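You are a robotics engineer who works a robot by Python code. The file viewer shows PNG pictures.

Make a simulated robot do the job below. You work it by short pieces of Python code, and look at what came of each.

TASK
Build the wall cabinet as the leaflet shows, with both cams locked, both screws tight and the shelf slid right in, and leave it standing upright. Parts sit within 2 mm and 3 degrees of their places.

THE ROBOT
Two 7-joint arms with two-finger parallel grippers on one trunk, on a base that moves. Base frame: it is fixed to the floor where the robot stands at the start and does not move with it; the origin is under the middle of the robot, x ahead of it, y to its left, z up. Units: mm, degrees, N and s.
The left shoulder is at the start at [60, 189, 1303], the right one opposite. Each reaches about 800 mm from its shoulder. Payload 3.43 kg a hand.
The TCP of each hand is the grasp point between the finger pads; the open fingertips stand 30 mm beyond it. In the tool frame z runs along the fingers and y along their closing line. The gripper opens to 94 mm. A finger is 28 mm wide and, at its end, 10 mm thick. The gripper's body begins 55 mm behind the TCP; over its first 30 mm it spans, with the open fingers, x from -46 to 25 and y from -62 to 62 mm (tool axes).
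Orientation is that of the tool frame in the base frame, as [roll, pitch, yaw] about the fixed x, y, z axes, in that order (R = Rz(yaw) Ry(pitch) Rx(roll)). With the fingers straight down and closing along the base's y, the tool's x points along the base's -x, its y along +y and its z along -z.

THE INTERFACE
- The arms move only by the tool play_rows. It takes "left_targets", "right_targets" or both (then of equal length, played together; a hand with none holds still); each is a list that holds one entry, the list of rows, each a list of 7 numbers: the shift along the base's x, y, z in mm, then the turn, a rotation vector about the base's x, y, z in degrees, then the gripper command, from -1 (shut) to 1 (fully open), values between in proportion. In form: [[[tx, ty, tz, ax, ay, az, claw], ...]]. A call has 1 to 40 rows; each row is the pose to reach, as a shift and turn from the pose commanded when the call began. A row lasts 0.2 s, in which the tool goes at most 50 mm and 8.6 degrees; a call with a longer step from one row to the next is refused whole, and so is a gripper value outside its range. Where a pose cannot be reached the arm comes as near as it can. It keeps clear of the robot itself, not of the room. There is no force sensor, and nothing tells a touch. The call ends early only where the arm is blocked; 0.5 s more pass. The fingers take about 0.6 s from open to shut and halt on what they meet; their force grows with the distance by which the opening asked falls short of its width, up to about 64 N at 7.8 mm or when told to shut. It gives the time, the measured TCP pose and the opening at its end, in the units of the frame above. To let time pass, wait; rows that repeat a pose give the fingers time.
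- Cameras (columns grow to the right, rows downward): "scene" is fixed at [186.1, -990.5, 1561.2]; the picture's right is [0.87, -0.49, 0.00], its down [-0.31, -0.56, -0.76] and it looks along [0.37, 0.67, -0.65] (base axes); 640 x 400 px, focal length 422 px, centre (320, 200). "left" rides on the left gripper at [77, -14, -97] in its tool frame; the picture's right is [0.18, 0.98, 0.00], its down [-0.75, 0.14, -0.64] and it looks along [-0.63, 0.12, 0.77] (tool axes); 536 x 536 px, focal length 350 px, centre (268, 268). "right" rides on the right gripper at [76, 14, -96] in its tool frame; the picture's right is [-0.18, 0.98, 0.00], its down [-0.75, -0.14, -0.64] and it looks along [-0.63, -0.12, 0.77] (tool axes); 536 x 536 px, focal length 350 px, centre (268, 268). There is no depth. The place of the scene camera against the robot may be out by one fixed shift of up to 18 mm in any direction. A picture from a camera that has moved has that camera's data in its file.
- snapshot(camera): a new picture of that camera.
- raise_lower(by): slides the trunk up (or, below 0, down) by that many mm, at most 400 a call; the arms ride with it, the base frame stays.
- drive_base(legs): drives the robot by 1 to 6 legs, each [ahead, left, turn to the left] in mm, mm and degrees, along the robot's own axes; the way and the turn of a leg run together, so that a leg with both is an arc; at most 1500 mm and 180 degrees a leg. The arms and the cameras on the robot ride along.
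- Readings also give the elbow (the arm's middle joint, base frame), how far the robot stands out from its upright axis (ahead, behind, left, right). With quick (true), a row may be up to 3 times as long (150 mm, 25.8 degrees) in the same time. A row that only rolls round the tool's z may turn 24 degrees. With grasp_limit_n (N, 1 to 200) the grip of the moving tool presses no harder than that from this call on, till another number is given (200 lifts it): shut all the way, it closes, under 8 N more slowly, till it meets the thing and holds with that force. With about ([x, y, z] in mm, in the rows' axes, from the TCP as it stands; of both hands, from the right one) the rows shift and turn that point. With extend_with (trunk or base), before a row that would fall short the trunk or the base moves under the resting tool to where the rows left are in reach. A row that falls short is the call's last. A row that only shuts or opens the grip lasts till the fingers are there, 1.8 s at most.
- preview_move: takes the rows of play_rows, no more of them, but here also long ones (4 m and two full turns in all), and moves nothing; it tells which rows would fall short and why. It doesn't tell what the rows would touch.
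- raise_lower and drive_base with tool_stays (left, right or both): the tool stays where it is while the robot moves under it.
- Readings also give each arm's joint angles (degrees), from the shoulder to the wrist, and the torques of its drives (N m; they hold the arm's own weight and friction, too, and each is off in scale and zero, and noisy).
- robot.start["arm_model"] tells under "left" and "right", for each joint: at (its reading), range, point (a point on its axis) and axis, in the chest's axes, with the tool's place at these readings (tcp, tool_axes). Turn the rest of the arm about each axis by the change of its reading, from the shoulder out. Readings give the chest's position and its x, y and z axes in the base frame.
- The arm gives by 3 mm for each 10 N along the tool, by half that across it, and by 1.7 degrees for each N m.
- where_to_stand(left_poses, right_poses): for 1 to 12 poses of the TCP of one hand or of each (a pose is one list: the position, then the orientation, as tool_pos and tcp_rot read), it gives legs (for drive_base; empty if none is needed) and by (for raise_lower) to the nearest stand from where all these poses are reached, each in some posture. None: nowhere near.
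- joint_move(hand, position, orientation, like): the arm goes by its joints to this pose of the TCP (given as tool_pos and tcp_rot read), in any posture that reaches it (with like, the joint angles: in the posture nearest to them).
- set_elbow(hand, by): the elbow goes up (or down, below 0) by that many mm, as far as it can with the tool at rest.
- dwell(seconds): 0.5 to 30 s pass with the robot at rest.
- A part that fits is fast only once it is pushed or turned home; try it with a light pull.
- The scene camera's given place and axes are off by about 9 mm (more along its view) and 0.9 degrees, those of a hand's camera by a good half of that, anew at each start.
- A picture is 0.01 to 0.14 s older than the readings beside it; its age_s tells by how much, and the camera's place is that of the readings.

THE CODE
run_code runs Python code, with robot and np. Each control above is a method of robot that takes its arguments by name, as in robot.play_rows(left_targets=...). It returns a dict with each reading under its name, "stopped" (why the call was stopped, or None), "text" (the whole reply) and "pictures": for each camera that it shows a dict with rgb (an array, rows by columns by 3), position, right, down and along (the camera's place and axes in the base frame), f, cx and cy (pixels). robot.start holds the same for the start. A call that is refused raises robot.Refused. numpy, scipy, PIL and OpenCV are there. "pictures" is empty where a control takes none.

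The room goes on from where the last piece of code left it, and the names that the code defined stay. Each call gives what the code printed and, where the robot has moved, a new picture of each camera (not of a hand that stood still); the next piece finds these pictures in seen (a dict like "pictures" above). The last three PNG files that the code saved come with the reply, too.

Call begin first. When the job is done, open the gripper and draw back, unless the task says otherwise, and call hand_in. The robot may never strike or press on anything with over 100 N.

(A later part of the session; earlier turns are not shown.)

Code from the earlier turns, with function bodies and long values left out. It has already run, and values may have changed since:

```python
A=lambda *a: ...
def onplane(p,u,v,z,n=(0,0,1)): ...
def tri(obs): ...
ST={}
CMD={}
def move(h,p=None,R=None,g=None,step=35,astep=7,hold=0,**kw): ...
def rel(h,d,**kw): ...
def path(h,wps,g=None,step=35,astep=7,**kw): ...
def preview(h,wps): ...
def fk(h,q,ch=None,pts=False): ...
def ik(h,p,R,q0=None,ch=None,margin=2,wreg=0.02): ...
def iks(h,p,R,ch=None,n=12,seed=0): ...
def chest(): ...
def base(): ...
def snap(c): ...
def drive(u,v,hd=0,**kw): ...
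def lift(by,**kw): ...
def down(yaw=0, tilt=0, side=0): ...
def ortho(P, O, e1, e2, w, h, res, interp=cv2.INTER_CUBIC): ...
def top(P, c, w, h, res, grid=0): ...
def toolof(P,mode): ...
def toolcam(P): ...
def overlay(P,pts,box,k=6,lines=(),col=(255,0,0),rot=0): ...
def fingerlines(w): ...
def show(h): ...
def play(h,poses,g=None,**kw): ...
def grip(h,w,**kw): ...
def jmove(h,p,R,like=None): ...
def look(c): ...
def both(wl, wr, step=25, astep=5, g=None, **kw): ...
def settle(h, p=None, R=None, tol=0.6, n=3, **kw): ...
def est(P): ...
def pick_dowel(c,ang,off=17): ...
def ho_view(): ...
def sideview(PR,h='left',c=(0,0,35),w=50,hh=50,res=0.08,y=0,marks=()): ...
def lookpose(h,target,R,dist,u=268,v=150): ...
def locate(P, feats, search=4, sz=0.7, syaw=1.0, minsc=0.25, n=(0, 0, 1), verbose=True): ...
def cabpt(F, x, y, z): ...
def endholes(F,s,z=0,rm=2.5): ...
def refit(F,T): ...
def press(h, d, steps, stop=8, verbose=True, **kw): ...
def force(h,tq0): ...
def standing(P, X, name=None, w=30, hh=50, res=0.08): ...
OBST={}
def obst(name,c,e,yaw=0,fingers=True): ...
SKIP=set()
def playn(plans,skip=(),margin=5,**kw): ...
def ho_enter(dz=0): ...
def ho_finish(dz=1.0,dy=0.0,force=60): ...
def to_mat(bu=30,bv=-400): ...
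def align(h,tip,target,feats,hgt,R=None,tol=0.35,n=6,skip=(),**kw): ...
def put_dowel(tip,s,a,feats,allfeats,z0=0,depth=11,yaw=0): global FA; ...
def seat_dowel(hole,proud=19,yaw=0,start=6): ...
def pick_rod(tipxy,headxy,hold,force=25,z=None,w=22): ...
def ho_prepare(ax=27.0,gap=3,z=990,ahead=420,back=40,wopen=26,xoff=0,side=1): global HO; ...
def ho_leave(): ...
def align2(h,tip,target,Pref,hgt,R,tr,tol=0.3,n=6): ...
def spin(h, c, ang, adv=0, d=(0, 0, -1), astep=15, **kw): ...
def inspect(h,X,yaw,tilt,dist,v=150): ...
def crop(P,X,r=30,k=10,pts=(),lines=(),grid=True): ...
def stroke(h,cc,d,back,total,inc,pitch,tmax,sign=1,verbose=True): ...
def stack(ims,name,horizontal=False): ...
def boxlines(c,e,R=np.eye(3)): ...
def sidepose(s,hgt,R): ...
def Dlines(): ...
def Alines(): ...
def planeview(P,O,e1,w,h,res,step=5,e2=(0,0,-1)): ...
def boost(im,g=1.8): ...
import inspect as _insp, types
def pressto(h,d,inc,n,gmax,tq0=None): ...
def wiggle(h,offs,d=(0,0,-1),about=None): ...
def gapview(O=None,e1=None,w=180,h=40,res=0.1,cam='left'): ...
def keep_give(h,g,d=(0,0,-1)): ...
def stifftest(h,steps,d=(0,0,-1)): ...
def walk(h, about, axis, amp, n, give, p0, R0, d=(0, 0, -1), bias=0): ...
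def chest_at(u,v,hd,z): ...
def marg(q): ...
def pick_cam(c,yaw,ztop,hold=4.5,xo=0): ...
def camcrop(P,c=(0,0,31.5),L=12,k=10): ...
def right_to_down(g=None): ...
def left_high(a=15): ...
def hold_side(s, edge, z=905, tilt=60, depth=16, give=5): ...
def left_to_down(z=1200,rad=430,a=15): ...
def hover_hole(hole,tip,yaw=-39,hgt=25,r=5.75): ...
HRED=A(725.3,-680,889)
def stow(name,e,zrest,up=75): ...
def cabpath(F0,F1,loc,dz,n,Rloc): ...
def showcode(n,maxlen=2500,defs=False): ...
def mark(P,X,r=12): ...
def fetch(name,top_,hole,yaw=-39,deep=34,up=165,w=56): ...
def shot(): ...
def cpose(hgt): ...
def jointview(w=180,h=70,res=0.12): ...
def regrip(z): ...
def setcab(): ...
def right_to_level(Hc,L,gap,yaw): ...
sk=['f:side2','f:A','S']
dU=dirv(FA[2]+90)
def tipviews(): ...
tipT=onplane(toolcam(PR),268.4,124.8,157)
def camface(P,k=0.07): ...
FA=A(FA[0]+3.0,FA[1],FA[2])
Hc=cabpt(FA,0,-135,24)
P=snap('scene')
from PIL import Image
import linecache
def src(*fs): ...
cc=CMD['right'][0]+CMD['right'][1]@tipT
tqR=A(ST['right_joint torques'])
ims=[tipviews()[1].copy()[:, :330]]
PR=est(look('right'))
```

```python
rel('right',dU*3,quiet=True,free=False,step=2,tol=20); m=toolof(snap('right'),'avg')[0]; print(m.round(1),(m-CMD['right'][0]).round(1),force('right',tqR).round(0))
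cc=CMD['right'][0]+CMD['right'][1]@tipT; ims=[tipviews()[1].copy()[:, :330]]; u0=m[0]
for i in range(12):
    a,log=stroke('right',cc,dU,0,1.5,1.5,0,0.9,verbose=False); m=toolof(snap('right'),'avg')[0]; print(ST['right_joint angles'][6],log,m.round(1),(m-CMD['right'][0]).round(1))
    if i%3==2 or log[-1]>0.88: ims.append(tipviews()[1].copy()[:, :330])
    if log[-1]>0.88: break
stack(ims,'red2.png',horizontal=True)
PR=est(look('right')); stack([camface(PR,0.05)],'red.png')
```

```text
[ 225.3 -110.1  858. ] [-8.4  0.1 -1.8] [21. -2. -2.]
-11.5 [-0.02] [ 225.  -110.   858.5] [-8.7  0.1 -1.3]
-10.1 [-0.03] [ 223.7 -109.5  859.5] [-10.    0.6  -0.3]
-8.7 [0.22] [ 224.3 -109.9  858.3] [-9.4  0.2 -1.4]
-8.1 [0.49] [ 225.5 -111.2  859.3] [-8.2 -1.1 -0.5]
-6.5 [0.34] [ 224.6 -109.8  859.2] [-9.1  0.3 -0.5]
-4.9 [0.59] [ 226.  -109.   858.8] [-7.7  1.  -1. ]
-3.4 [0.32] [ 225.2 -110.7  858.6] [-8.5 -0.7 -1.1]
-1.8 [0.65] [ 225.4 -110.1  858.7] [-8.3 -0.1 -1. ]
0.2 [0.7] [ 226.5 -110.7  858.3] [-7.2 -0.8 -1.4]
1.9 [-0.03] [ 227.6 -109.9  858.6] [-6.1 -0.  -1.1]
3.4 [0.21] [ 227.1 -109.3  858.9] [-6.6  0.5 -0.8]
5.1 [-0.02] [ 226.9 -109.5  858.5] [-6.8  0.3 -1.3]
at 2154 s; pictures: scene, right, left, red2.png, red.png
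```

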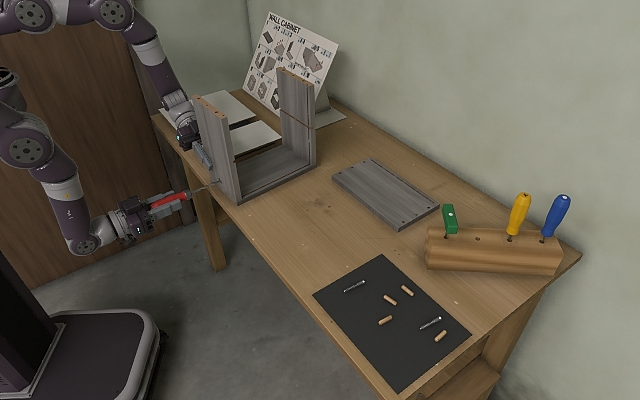

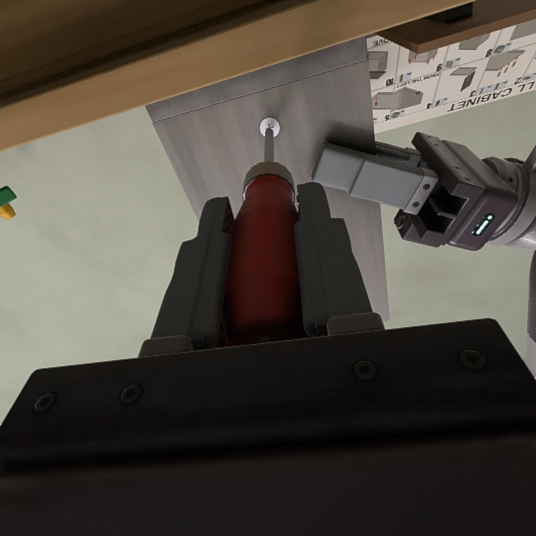

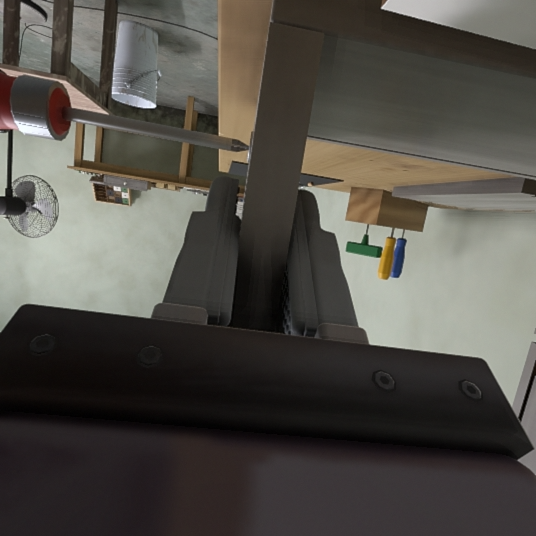

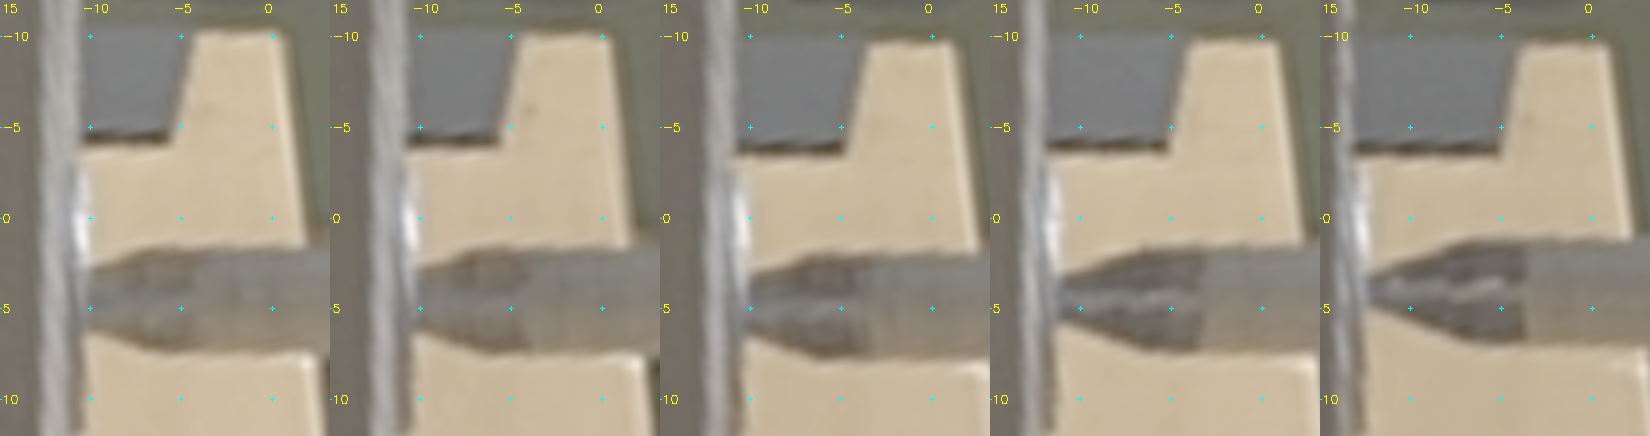

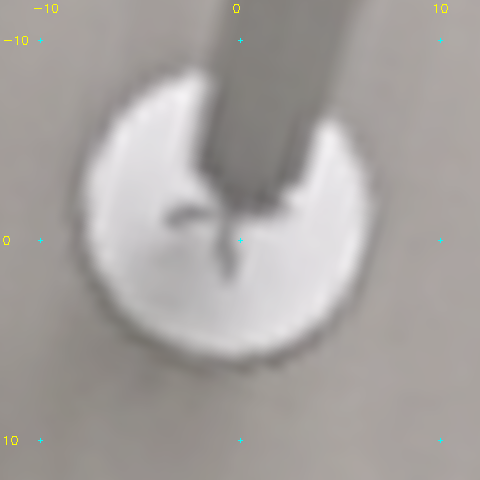

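```python
rel('right',-dU*20,quiet=True,free=False,step=3,tol=20); rel('right',-dU*25,quiet=True)
spin('right',cc,-ST['right_joint angles'][6],d=dU,astep=12)
m,Rm=toolof(snap('left'),'avg'); move('left',m,quiet=True,free=False,skip=sk,tol=20); grip('left',50,skip=sk)
rel('left',A(0,60,15),quiet=True,skip=sk,step=15)
PR=est(settle('right',n=1)); PL=est(look('left'))
stack([boost(planeview(PR,Hc+A(10,0,-10),A(0,-1,0),190,80,0.11,step=10)),boost(planeview(PR,Hc+A(10,0,0),A(0,-1,0),30,30,0.05,step=10))],'red.png')
```

```text
at 2160 s; pictures: scene, right, left, red.png
```

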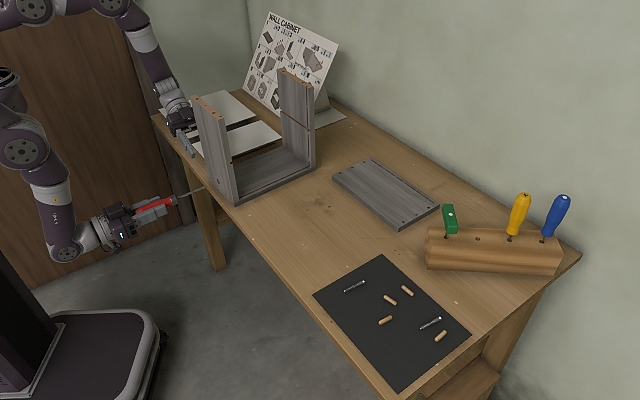

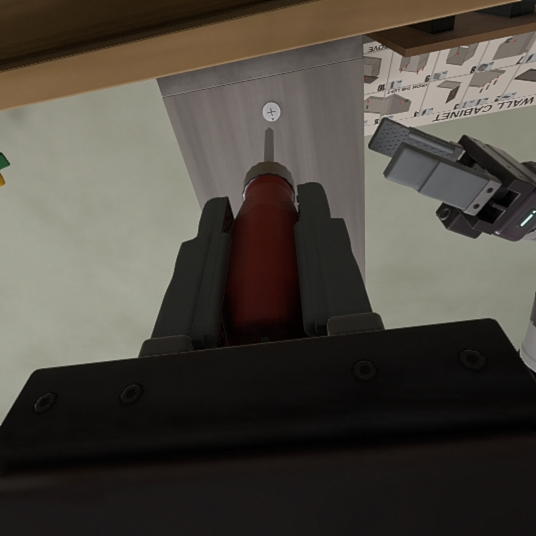

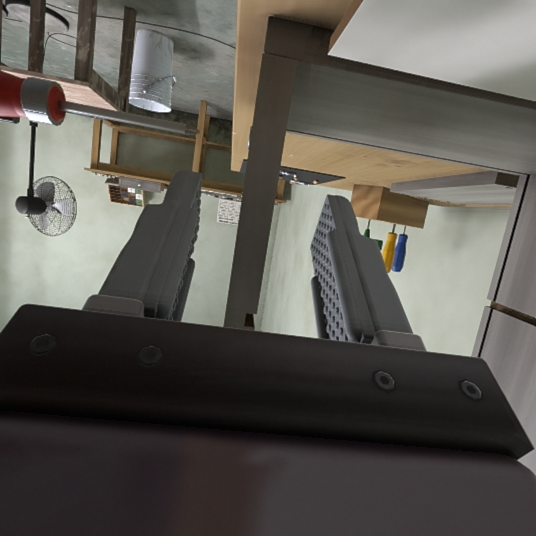

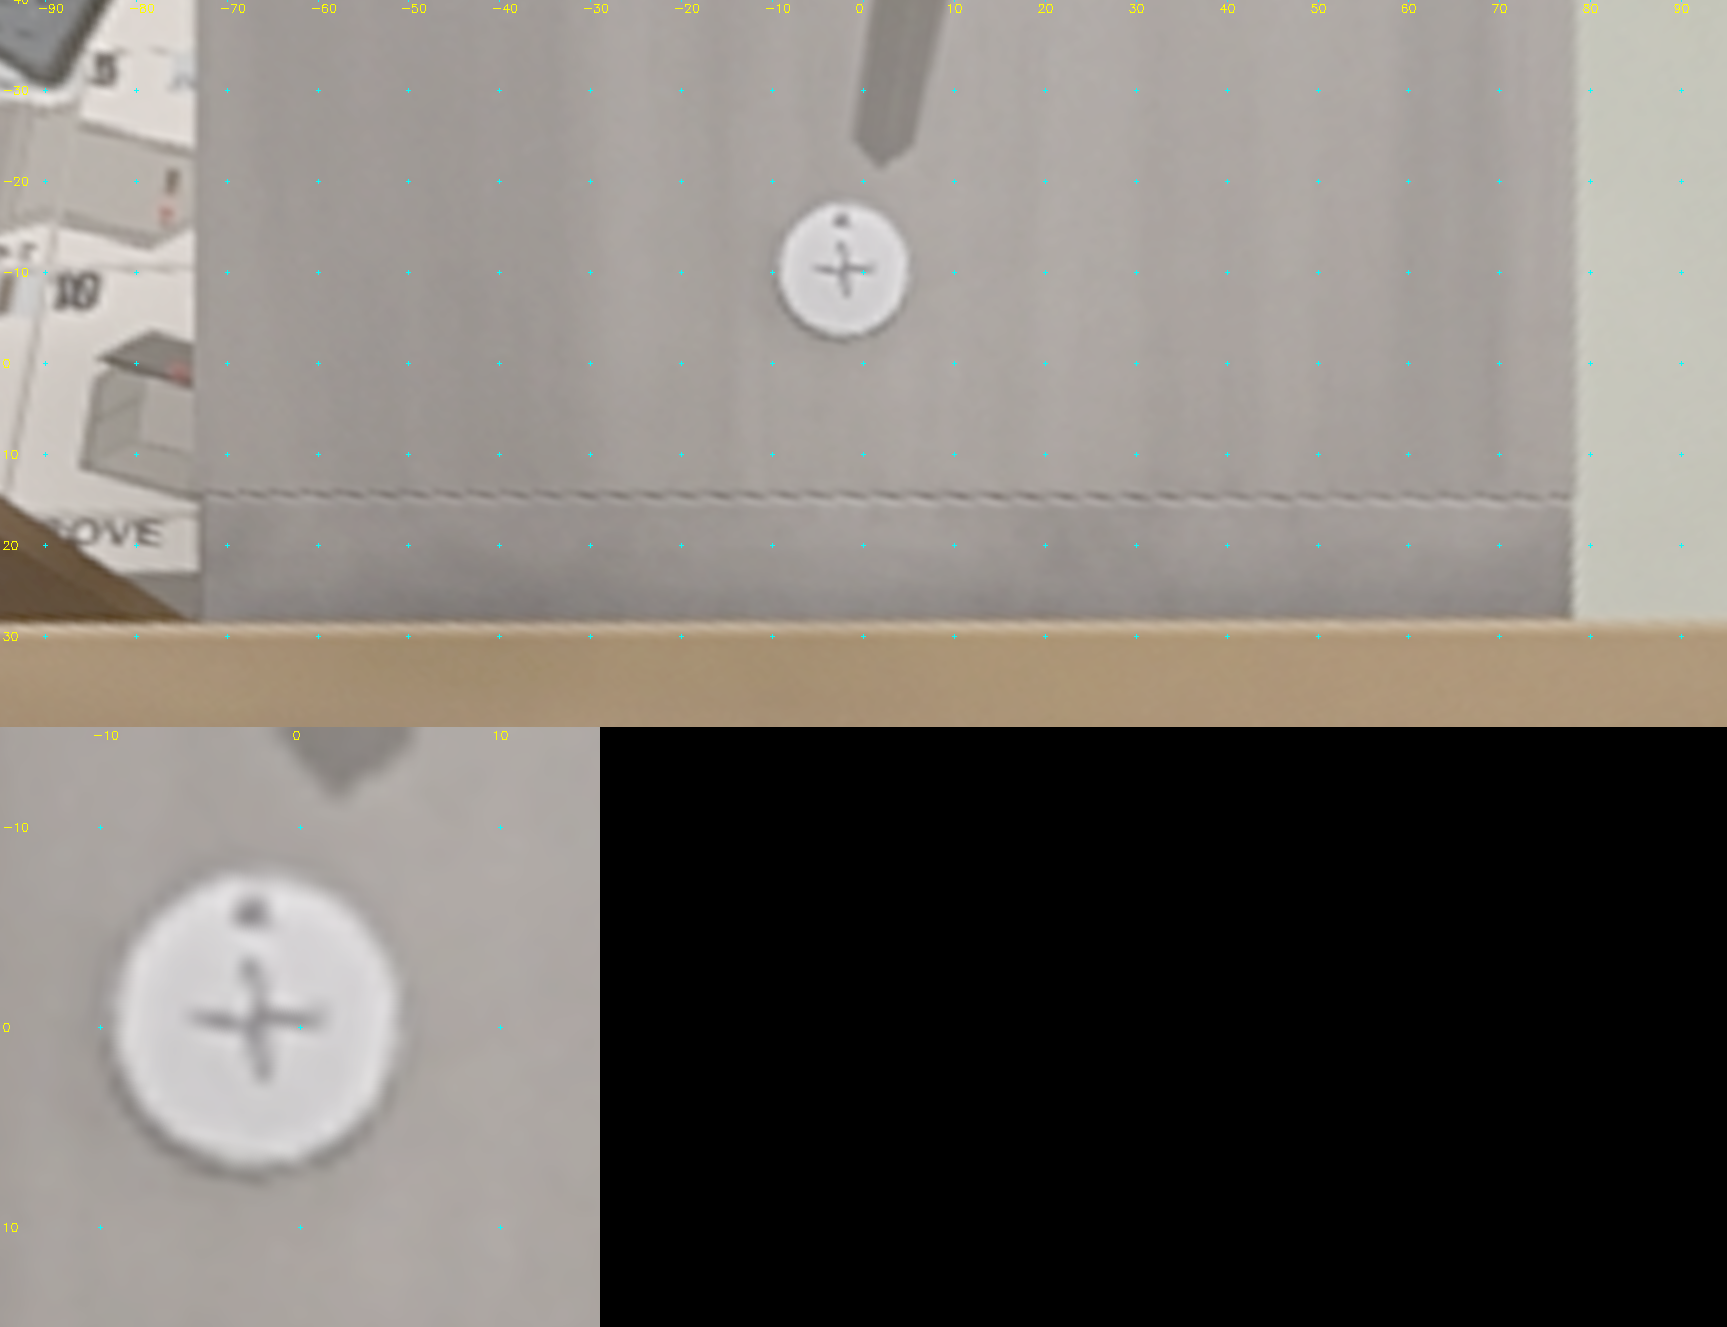

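```python
FA=A(FA[0]+10,FA[1],FA[2]); setcab()
move('left',A(380,85,950),down(-60,55),quiet=True)
move('right',A(150,-155,875),down(-10,78),quiet=True)
lift(1348-chest()[0][2])
right_to_down(); left_high(); left_to_down(1180)
move('right',CMD['right'][0]*A(1,1,0)+A(0,0,1150),quiet=True)
drive(-120,-470,0); drive(170,-470,0)
P,e=hover_hole(HRED,A(-0.5,0,155))
print(e)
stack([crop(toolcam(P),A(0,0,165),r=25,k=12)],'red2.png')
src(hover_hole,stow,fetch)
```

```text
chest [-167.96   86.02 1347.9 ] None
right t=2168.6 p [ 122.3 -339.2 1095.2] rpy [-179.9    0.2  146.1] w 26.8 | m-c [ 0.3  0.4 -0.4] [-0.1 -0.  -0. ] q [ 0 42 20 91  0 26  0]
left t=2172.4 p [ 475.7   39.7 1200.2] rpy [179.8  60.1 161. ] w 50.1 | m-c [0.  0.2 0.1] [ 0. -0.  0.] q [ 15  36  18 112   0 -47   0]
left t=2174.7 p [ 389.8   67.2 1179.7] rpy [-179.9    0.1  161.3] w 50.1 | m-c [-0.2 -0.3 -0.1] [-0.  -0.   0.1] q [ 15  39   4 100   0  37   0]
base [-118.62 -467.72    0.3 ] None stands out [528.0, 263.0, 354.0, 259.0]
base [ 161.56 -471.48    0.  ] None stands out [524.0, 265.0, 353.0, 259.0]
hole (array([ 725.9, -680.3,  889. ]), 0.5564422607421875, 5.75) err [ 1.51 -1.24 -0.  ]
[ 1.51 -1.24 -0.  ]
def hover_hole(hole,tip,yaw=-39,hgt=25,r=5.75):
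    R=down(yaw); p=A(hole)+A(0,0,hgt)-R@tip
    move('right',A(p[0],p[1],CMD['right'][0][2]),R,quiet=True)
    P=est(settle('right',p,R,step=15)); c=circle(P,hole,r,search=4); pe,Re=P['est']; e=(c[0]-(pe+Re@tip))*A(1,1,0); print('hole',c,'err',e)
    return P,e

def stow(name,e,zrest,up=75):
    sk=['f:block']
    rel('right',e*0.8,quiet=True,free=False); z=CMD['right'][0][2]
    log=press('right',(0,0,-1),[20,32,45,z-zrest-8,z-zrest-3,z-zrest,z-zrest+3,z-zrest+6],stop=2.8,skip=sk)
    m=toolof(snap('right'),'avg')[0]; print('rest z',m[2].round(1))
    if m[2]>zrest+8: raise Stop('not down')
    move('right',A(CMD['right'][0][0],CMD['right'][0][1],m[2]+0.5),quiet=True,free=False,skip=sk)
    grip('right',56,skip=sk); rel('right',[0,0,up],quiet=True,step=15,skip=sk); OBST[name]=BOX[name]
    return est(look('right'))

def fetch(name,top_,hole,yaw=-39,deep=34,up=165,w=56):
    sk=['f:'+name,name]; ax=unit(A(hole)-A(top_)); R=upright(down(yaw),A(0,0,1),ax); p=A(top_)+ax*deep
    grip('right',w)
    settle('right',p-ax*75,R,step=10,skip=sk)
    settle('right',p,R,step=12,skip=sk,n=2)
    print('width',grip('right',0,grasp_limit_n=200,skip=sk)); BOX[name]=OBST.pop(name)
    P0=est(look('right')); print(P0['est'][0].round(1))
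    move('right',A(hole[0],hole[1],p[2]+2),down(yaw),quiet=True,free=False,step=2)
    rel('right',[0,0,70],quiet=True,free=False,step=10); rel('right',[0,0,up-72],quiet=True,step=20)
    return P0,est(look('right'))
at 2187 s; pictures: scene, right, left, red2.png
```

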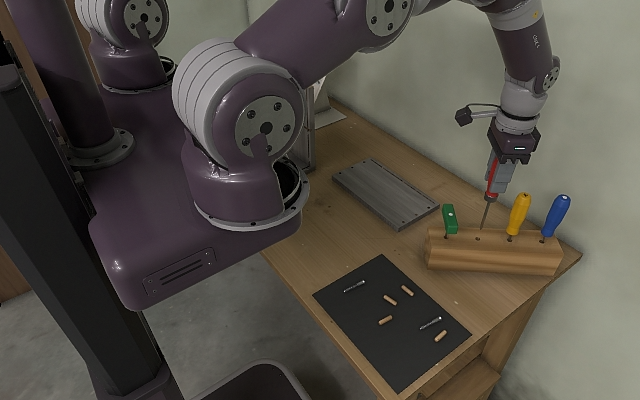

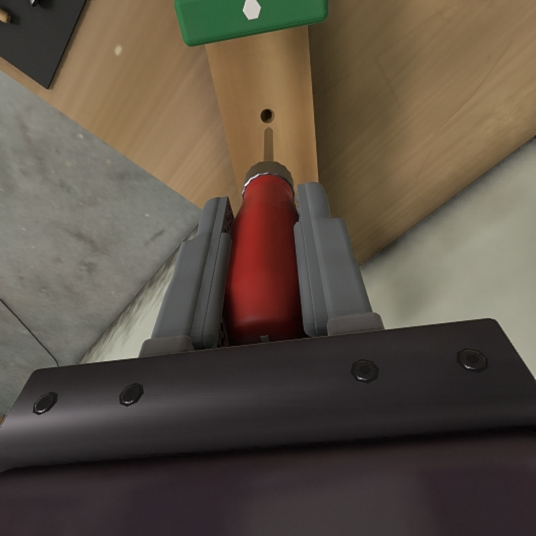

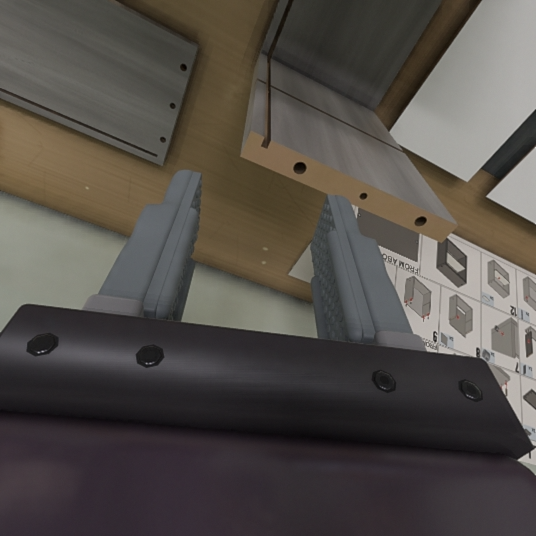

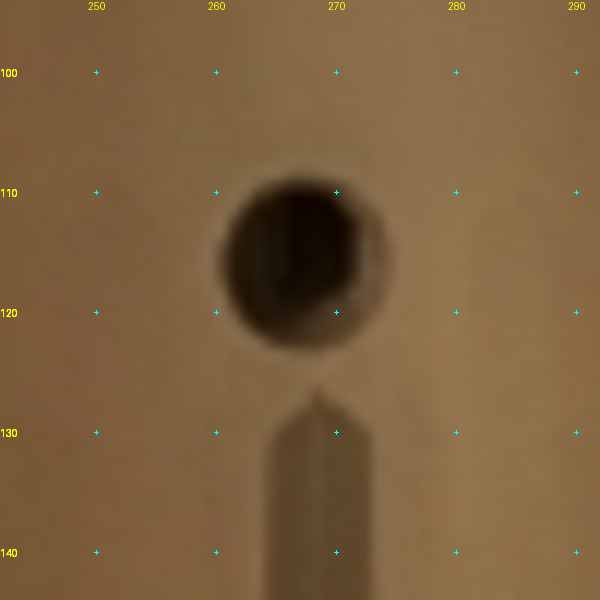

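```python
P=stow('red',e,977)
print({k:v for k,v in OBST.items()})
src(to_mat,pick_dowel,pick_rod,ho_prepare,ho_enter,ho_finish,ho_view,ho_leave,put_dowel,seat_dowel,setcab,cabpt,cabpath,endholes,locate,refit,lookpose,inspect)
```

```text
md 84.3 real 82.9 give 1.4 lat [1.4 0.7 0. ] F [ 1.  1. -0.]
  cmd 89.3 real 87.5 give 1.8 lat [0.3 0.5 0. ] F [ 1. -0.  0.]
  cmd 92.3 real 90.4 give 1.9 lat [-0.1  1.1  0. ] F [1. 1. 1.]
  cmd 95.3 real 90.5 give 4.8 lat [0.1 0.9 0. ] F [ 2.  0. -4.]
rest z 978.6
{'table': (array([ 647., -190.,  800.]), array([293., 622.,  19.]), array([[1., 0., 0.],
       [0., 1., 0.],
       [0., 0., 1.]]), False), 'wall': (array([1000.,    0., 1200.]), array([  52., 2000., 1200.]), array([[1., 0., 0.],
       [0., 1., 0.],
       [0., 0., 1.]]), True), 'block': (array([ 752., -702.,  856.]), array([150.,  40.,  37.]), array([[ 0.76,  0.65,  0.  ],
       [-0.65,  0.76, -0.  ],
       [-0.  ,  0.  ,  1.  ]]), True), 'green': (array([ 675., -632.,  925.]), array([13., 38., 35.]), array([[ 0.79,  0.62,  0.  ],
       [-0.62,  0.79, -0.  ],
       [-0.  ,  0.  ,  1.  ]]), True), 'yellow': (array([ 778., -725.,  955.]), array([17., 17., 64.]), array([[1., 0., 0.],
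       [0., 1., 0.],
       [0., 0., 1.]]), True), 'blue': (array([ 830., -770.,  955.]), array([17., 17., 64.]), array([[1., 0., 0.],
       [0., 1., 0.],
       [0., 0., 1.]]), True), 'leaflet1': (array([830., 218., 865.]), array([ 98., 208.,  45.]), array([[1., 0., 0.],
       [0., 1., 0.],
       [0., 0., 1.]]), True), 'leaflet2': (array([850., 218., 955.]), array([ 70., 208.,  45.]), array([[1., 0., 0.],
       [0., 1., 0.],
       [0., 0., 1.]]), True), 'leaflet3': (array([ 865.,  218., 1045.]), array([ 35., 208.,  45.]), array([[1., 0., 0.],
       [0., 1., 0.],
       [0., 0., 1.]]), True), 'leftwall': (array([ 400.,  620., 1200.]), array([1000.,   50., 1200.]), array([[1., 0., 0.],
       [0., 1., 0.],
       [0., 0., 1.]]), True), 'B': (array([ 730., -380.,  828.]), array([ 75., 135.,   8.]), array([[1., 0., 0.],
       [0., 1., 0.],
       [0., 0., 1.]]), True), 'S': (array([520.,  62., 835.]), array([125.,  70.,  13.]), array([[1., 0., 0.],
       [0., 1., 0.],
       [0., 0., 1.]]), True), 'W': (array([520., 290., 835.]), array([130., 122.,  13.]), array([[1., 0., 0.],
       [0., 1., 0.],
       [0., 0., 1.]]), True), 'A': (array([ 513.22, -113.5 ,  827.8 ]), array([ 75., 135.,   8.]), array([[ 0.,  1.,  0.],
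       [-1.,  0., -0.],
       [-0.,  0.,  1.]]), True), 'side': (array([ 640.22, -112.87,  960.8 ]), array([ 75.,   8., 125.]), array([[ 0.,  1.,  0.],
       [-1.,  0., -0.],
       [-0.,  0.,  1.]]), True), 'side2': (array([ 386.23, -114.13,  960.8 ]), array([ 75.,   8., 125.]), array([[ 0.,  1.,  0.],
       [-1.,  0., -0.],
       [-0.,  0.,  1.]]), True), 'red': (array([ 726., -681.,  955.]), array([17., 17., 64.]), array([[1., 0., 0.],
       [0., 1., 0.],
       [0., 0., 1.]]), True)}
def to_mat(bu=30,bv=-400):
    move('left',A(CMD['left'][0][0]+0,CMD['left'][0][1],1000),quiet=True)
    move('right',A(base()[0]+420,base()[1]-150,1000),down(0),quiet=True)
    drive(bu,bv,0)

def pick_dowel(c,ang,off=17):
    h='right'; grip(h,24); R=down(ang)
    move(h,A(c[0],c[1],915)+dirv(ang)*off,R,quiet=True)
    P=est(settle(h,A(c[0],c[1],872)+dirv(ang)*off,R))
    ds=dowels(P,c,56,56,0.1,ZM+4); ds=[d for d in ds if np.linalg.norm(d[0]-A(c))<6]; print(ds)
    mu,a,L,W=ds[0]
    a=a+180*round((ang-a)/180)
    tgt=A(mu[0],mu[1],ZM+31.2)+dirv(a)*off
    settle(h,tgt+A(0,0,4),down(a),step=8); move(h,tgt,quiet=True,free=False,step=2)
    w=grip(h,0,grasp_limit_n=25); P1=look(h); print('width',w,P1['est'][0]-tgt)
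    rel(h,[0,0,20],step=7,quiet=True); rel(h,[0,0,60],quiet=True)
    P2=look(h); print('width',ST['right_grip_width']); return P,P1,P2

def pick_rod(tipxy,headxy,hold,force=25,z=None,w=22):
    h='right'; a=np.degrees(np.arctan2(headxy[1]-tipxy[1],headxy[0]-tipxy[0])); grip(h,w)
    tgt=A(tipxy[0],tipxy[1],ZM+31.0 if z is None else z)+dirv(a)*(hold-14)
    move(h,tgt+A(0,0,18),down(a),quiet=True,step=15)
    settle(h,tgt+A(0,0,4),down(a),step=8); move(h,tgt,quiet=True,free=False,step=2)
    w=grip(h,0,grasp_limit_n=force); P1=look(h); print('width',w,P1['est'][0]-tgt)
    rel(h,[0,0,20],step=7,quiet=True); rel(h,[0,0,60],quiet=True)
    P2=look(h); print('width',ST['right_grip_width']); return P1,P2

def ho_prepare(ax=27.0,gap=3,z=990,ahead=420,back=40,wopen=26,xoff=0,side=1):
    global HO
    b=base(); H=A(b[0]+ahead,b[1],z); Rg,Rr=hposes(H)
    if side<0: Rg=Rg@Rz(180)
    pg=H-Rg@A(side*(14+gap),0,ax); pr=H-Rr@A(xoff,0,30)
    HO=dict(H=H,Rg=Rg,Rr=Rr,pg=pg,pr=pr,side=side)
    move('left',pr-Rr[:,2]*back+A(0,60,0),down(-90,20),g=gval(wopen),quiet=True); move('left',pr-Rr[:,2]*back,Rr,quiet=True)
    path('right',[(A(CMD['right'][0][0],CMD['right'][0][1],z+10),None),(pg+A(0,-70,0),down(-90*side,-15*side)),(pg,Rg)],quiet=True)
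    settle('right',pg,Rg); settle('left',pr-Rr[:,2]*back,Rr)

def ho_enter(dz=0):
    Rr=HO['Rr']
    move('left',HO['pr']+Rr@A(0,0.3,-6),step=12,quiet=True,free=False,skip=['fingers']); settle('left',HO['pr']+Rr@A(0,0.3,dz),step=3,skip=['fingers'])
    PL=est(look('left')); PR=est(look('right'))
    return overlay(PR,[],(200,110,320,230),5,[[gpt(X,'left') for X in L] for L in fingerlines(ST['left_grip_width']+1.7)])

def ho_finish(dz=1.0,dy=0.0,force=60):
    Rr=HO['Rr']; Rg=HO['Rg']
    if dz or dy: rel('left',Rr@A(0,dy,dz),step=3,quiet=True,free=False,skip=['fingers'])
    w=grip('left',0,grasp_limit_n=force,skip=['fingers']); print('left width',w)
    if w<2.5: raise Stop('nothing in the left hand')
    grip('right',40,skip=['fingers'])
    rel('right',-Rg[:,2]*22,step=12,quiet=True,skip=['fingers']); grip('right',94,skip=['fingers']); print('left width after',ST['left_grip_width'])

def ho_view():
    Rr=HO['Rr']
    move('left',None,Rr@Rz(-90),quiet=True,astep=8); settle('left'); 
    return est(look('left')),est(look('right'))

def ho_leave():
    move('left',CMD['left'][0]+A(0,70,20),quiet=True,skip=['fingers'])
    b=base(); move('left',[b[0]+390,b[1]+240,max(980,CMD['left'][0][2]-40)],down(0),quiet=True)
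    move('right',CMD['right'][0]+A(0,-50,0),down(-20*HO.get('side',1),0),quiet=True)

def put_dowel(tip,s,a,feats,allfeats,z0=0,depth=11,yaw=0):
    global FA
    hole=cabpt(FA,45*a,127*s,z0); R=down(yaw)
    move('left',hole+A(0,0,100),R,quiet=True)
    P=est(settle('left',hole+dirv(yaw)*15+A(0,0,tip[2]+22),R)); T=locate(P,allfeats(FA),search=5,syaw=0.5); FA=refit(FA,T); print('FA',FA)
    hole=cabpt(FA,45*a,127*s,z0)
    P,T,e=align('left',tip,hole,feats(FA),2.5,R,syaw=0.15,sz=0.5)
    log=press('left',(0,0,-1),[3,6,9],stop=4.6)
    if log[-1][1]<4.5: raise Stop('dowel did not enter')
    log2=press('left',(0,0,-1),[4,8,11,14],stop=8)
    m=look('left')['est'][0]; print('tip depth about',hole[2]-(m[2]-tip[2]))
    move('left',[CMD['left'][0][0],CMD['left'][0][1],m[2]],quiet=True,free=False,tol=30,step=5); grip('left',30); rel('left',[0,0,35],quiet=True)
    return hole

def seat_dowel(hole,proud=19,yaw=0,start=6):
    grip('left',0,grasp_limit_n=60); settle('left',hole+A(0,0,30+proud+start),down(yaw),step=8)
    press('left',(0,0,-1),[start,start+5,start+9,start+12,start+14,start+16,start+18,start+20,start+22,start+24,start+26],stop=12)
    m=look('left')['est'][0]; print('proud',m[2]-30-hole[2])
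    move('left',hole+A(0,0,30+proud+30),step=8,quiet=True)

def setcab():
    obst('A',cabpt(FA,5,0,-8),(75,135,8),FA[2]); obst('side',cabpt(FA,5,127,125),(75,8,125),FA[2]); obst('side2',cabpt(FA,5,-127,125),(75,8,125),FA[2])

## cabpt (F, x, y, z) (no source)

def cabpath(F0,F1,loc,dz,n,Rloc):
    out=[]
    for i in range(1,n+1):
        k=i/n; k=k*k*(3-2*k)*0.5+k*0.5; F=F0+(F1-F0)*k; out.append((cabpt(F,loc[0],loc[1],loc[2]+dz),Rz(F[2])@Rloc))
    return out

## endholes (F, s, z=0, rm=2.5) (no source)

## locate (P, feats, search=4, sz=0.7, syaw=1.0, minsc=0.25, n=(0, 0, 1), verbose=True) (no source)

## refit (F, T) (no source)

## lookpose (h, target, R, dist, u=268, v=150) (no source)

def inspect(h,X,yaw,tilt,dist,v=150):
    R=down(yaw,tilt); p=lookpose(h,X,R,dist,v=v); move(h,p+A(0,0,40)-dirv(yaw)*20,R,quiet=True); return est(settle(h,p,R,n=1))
at 2199 s; pictures: scene, right
```

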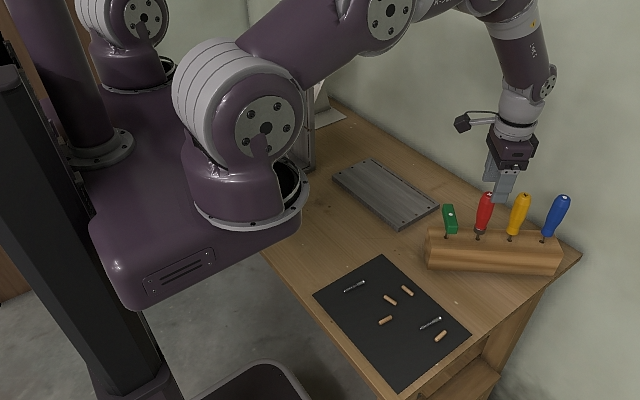

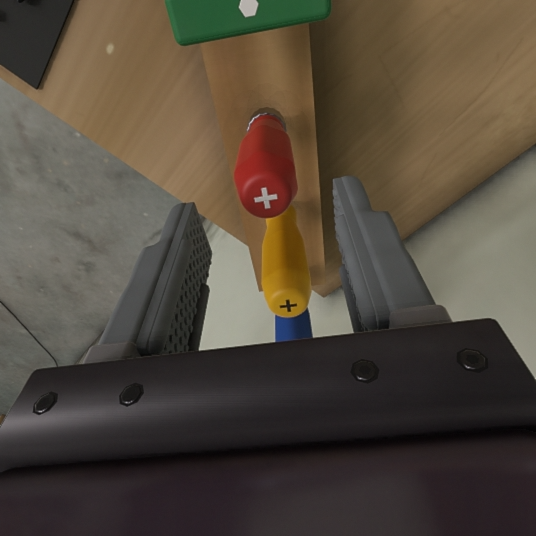

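```python
import os,glob
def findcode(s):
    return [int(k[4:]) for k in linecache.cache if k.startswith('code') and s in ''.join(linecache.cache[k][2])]
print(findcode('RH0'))
print(sorted(glob.glob('*.png')))
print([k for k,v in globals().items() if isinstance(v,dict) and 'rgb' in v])
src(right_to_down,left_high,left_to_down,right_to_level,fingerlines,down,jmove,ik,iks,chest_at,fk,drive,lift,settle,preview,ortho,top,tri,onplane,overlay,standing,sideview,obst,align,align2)
```

```text
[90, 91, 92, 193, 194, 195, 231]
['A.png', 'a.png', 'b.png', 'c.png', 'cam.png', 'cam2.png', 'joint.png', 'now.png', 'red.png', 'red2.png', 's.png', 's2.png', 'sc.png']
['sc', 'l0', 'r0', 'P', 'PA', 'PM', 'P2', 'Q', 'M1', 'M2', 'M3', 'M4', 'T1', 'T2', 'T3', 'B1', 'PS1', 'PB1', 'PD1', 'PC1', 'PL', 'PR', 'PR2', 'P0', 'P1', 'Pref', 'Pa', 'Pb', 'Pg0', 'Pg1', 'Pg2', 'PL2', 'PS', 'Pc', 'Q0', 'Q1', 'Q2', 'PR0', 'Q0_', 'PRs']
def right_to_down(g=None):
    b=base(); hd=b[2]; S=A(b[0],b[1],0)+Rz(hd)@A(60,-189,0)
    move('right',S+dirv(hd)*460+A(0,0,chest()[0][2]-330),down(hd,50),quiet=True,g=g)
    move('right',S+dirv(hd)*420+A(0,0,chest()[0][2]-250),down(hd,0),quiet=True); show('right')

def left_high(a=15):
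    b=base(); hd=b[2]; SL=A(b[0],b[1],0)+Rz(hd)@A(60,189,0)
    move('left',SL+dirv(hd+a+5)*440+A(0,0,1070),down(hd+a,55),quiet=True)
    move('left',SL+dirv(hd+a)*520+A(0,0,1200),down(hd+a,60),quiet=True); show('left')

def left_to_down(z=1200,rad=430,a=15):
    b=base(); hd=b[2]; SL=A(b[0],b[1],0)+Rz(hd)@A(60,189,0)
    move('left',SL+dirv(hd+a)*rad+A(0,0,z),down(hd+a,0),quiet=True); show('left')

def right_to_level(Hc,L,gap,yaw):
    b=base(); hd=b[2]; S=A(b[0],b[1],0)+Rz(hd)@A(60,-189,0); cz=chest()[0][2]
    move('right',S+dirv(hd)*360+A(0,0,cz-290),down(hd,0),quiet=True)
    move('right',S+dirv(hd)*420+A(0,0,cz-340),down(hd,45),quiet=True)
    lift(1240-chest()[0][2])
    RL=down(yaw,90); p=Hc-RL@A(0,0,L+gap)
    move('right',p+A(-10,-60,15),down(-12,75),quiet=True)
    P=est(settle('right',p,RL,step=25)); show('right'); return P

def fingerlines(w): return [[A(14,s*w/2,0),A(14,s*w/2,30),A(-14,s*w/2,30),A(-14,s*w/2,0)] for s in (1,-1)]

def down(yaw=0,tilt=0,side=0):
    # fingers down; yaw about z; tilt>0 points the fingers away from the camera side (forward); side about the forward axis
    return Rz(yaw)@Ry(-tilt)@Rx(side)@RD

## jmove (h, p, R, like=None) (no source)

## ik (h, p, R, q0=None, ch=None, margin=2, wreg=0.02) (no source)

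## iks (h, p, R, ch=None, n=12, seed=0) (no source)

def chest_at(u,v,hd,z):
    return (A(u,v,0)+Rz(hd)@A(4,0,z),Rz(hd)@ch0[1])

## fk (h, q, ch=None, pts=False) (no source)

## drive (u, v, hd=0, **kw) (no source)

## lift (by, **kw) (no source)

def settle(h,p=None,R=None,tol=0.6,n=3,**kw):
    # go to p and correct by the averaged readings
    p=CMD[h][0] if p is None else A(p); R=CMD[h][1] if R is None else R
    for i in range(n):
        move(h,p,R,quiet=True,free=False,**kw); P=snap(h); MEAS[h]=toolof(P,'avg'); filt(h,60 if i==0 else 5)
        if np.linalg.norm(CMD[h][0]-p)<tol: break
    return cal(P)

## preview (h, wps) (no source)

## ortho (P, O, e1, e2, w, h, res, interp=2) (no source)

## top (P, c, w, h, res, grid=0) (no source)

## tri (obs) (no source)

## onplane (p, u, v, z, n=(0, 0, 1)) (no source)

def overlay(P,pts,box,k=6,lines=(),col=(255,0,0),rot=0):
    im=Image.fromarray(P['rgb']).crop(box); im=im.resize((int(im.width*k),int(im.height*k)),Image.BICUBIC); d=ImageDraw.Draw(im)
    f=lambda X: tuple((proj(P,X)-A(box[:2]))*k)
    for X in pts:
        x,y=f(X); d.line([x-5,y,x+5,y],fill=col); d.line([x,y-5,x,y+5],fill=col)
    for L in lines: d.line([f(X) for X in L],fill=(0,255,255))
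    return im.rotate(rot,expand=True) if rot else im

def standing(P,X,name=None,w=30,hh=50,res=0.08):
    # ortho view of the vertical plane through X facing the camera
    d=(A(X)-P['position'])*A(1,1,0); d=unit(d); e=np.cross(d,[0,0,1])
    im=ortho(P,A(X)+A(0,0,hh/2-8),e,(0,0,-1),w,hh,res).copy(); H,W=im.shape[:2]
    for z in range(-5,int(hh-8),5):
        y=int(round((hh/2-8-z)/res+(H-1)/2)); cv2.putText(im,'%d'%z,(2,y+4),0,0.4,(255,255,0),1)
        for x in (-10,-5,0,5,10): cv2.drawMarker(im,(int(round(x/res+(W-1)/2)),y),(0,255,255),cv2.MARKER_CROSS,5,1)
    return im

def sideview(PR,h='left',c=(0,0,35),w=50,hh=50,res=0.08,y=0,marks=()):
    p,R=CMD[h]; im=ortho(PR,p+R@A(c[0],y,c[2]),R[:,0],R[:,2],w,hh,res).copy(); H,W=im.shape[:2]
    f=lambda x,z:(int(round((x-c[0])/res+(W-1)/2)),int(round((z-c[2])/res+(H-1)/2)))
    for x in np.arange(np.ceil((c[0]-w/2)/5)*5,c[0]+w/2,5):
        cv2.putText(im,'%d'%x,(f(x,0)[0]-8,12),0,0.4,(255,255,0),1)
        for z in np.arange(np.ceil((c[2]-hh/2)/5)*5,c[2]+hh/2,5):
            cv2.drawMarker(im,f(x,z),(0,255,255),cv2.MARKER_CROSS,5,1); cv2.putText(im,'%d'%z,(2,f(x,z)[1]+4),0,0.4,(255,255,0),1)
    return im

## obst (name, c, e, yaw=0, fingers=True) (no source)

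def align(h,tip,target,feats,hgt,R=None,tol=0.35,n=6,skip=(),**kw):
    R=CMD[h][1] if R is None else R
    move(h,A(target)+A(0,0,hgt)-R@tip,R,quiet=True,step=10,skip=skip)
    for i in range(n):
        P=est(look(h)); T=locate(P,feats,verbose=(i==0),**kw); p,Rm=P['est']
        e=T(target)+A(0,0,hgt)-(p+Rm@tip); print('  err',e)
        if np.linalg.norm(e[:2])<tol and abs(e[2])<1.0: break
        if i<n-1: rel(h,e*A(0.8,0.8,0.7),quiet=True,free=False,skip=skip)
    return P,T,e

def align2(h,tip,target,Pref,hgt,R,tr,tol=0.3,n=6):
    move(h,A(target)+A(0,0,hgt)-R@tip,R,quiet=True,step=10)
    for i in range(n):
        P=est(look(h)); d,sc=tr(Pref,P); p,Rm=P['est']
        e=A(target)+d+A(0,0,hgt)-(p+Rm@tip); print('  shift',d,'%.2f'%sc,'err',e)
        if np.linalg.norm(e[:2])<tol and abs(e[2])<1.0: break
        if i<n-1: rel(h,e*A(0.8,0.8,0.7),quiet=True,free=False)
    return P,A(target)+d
at 2199 s; pictures: none, as the robot has not moved
```

```python
for n in (192,193,194,195,196,197): showcode(n,2200)
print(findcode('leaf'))
```

```text
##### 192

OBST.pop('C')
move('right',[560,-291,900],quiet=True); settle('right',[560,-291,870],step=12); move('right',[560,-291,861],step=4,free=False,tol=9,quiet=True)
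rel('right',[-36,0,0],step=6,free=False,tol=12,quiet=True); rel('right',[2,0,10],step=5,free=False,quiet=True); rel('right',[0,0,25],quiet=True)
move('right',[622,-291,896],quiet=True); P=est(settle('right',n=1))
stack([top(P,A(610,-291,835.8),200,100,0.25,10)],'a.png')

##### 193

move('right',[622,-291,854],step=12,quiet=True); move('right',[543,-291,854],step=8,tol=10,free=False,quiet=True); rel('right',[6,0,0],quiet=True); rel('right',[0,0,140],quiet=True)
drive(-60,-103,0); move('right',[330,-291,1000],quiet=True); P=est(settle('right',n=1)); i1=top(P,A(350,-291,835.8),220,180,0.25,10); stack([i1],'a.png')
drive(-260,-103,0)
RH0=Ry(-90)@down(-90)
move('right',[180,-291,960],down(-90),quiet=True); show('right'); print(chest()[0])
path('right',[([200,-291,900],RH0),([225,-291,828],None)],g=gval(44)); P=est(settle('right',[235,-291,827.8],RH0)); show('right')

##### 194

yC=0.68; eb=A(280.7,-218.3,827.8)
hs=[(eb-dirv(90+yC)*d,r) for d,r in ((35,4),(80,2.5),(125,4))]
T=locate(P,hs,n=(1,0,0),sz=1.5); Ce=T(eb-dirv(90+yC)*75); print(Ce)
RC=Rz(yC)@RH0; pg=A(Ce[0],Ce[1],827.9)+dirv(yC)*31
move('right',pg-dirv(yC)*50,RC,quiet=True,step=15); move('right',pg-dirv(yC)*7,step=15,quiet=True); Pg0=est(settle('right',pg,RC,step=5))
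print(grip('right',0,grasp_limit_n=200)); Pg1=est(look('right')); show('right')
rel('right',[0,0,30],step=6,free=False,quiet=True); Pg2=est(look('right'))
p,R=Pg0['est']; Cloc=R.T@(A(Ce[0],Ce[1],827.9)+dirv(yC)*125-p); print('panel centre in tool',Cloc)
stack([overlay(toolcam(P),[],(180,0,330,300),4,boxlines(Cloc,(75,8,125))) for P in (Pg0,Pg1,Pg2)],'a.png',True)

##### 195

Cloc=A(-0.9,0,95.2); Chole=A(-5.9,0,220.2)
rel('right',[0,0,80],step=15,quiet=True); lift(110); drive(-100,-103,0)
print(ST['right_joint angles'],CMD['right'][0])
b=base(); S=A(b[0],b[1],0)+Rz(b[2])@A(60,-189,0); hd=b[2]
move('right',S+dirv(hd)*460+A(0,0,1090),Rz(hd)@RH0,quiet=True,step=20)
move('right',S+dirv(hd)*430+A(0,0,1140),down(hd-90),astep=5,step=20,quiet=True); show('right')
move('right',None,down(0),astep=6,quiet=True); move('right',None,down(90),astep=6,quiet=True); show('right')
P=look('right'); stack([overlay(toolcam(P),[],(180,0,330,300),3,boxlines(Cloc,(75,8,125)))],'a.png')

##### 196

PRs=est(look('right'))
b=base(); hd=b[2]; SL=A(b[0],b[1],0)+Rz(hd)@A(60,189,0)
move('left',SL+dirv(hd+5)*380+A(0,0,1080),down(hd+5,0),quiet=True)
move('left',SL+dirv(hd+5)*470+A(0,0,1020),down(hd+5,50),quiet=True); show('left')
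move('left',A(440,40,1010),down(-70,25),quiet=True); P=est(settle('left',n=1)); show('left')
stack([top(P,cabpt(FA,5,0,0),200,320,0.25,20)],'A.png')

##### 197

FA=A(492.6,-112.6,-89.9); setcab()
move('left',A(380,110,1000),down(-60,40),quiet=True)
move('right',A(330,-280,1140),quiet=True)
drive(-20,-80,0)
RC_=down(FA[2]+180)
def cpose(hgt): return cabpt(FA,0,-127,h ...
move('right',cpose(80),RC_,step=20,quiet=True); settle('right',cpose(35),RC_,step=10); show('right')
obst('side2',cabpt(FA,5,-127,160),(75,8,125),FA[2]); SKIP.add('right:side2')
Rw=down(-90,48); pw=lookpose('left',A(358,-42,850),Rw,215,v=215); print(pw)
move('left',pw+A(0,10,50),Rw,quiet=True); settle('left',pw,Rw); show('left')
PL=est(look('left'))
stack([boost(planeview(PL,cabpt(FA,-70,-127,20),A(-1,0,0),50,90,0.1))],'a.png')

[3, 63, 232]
at 2199 s; pictures: none, as the robot has not moved
```

```python
b=base(); move('right',CMD['right'][0]*A(1,1,0)+A(0,0,1146),quiet=True); move('right',A(b[0]+450,b[1]-189,1146),down(0),quiet=True)
move('left',A(b[0]+450,b[1]+189,1150),down(0),quiet=True)
drive(-150,-470,0); drive(-150,70,0)
b=base(); move('right',A(b[0]+400,b[1]-260,1080),down(0),quiet=True)
drive(0,70,0)
move('left',A(560,290,1080),down(0),quiet=True); PW1=est(settle('left',n=1)); show('left')
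stack([top(PW1,A(520,240,844),360,420,0.33,20)],'a.png')
showcode(3,1500); showcode(63,1500)
```

```text
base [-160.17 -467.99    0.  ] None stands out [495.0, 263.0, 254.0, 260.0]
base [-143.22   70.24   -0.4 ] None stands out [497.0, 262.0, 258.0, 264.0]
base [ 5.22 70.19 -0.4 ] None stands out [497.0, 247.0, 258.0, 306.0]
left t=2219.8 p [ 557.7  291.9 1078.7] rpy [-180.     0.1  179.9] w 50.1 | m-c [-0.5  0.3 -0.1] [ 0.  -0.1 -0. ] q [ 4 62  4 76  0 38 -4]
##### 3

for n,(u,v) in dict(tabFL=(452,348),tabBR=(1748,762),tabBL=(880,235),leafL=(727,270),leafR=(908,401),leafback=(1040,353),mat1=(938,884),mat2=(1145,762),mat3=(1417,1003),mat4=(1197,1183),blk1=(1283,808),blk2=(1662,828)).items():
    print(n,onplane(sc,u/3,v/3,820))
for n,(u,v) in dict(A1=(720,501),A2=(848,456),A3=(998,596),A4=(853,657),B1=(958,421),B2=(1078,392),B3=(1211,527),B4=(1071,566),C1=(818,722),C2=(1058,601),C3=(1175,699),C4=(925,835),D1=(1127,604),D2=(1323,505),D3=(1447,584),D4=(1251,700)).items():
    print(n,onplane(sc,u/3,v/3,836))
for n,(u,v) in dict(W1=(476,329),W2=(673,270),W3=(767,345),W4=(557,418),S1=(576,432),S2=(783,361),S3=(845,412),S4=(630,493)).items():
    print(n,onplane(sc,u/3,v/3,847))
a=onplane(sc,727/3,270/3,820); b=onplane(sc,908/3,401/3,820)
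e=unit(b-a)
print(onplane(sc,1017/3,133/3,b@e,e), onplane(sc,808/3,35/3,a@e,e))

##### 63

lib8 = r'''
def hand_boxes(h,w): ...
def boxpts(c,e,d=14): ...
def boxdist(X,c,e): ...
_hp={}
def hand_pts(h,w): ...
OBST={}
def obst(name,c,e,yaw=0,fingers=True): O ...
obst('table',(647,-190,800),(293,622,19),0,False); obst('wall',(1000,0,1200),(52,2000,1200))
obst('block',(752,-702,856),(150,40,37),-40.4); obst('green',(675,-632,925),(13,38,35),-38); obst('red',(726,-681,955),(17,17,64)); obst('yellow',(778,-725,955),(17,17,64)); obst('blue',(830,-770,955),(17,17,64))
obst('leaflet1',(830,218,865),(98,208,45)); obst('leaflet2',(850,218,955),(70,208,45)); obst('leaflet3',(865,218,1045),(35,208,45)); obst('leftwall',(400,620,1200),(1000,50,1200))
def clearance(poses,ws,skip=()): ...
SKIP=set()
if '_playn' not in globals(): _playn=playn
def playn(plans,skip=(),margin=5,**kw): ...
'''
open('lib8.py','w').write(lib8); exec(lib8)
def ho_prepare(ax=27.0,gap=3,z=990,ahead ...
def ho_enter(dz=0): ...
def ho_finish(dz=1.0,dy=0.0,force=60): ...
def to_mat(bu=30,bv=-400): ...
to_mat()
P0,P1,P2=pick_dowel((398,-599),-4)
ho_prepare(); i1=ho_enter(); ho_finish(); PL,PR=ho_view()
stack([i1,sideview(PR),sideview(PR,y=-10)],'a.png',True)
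at 2220 s; pictures: scene, right, left, a.png
```

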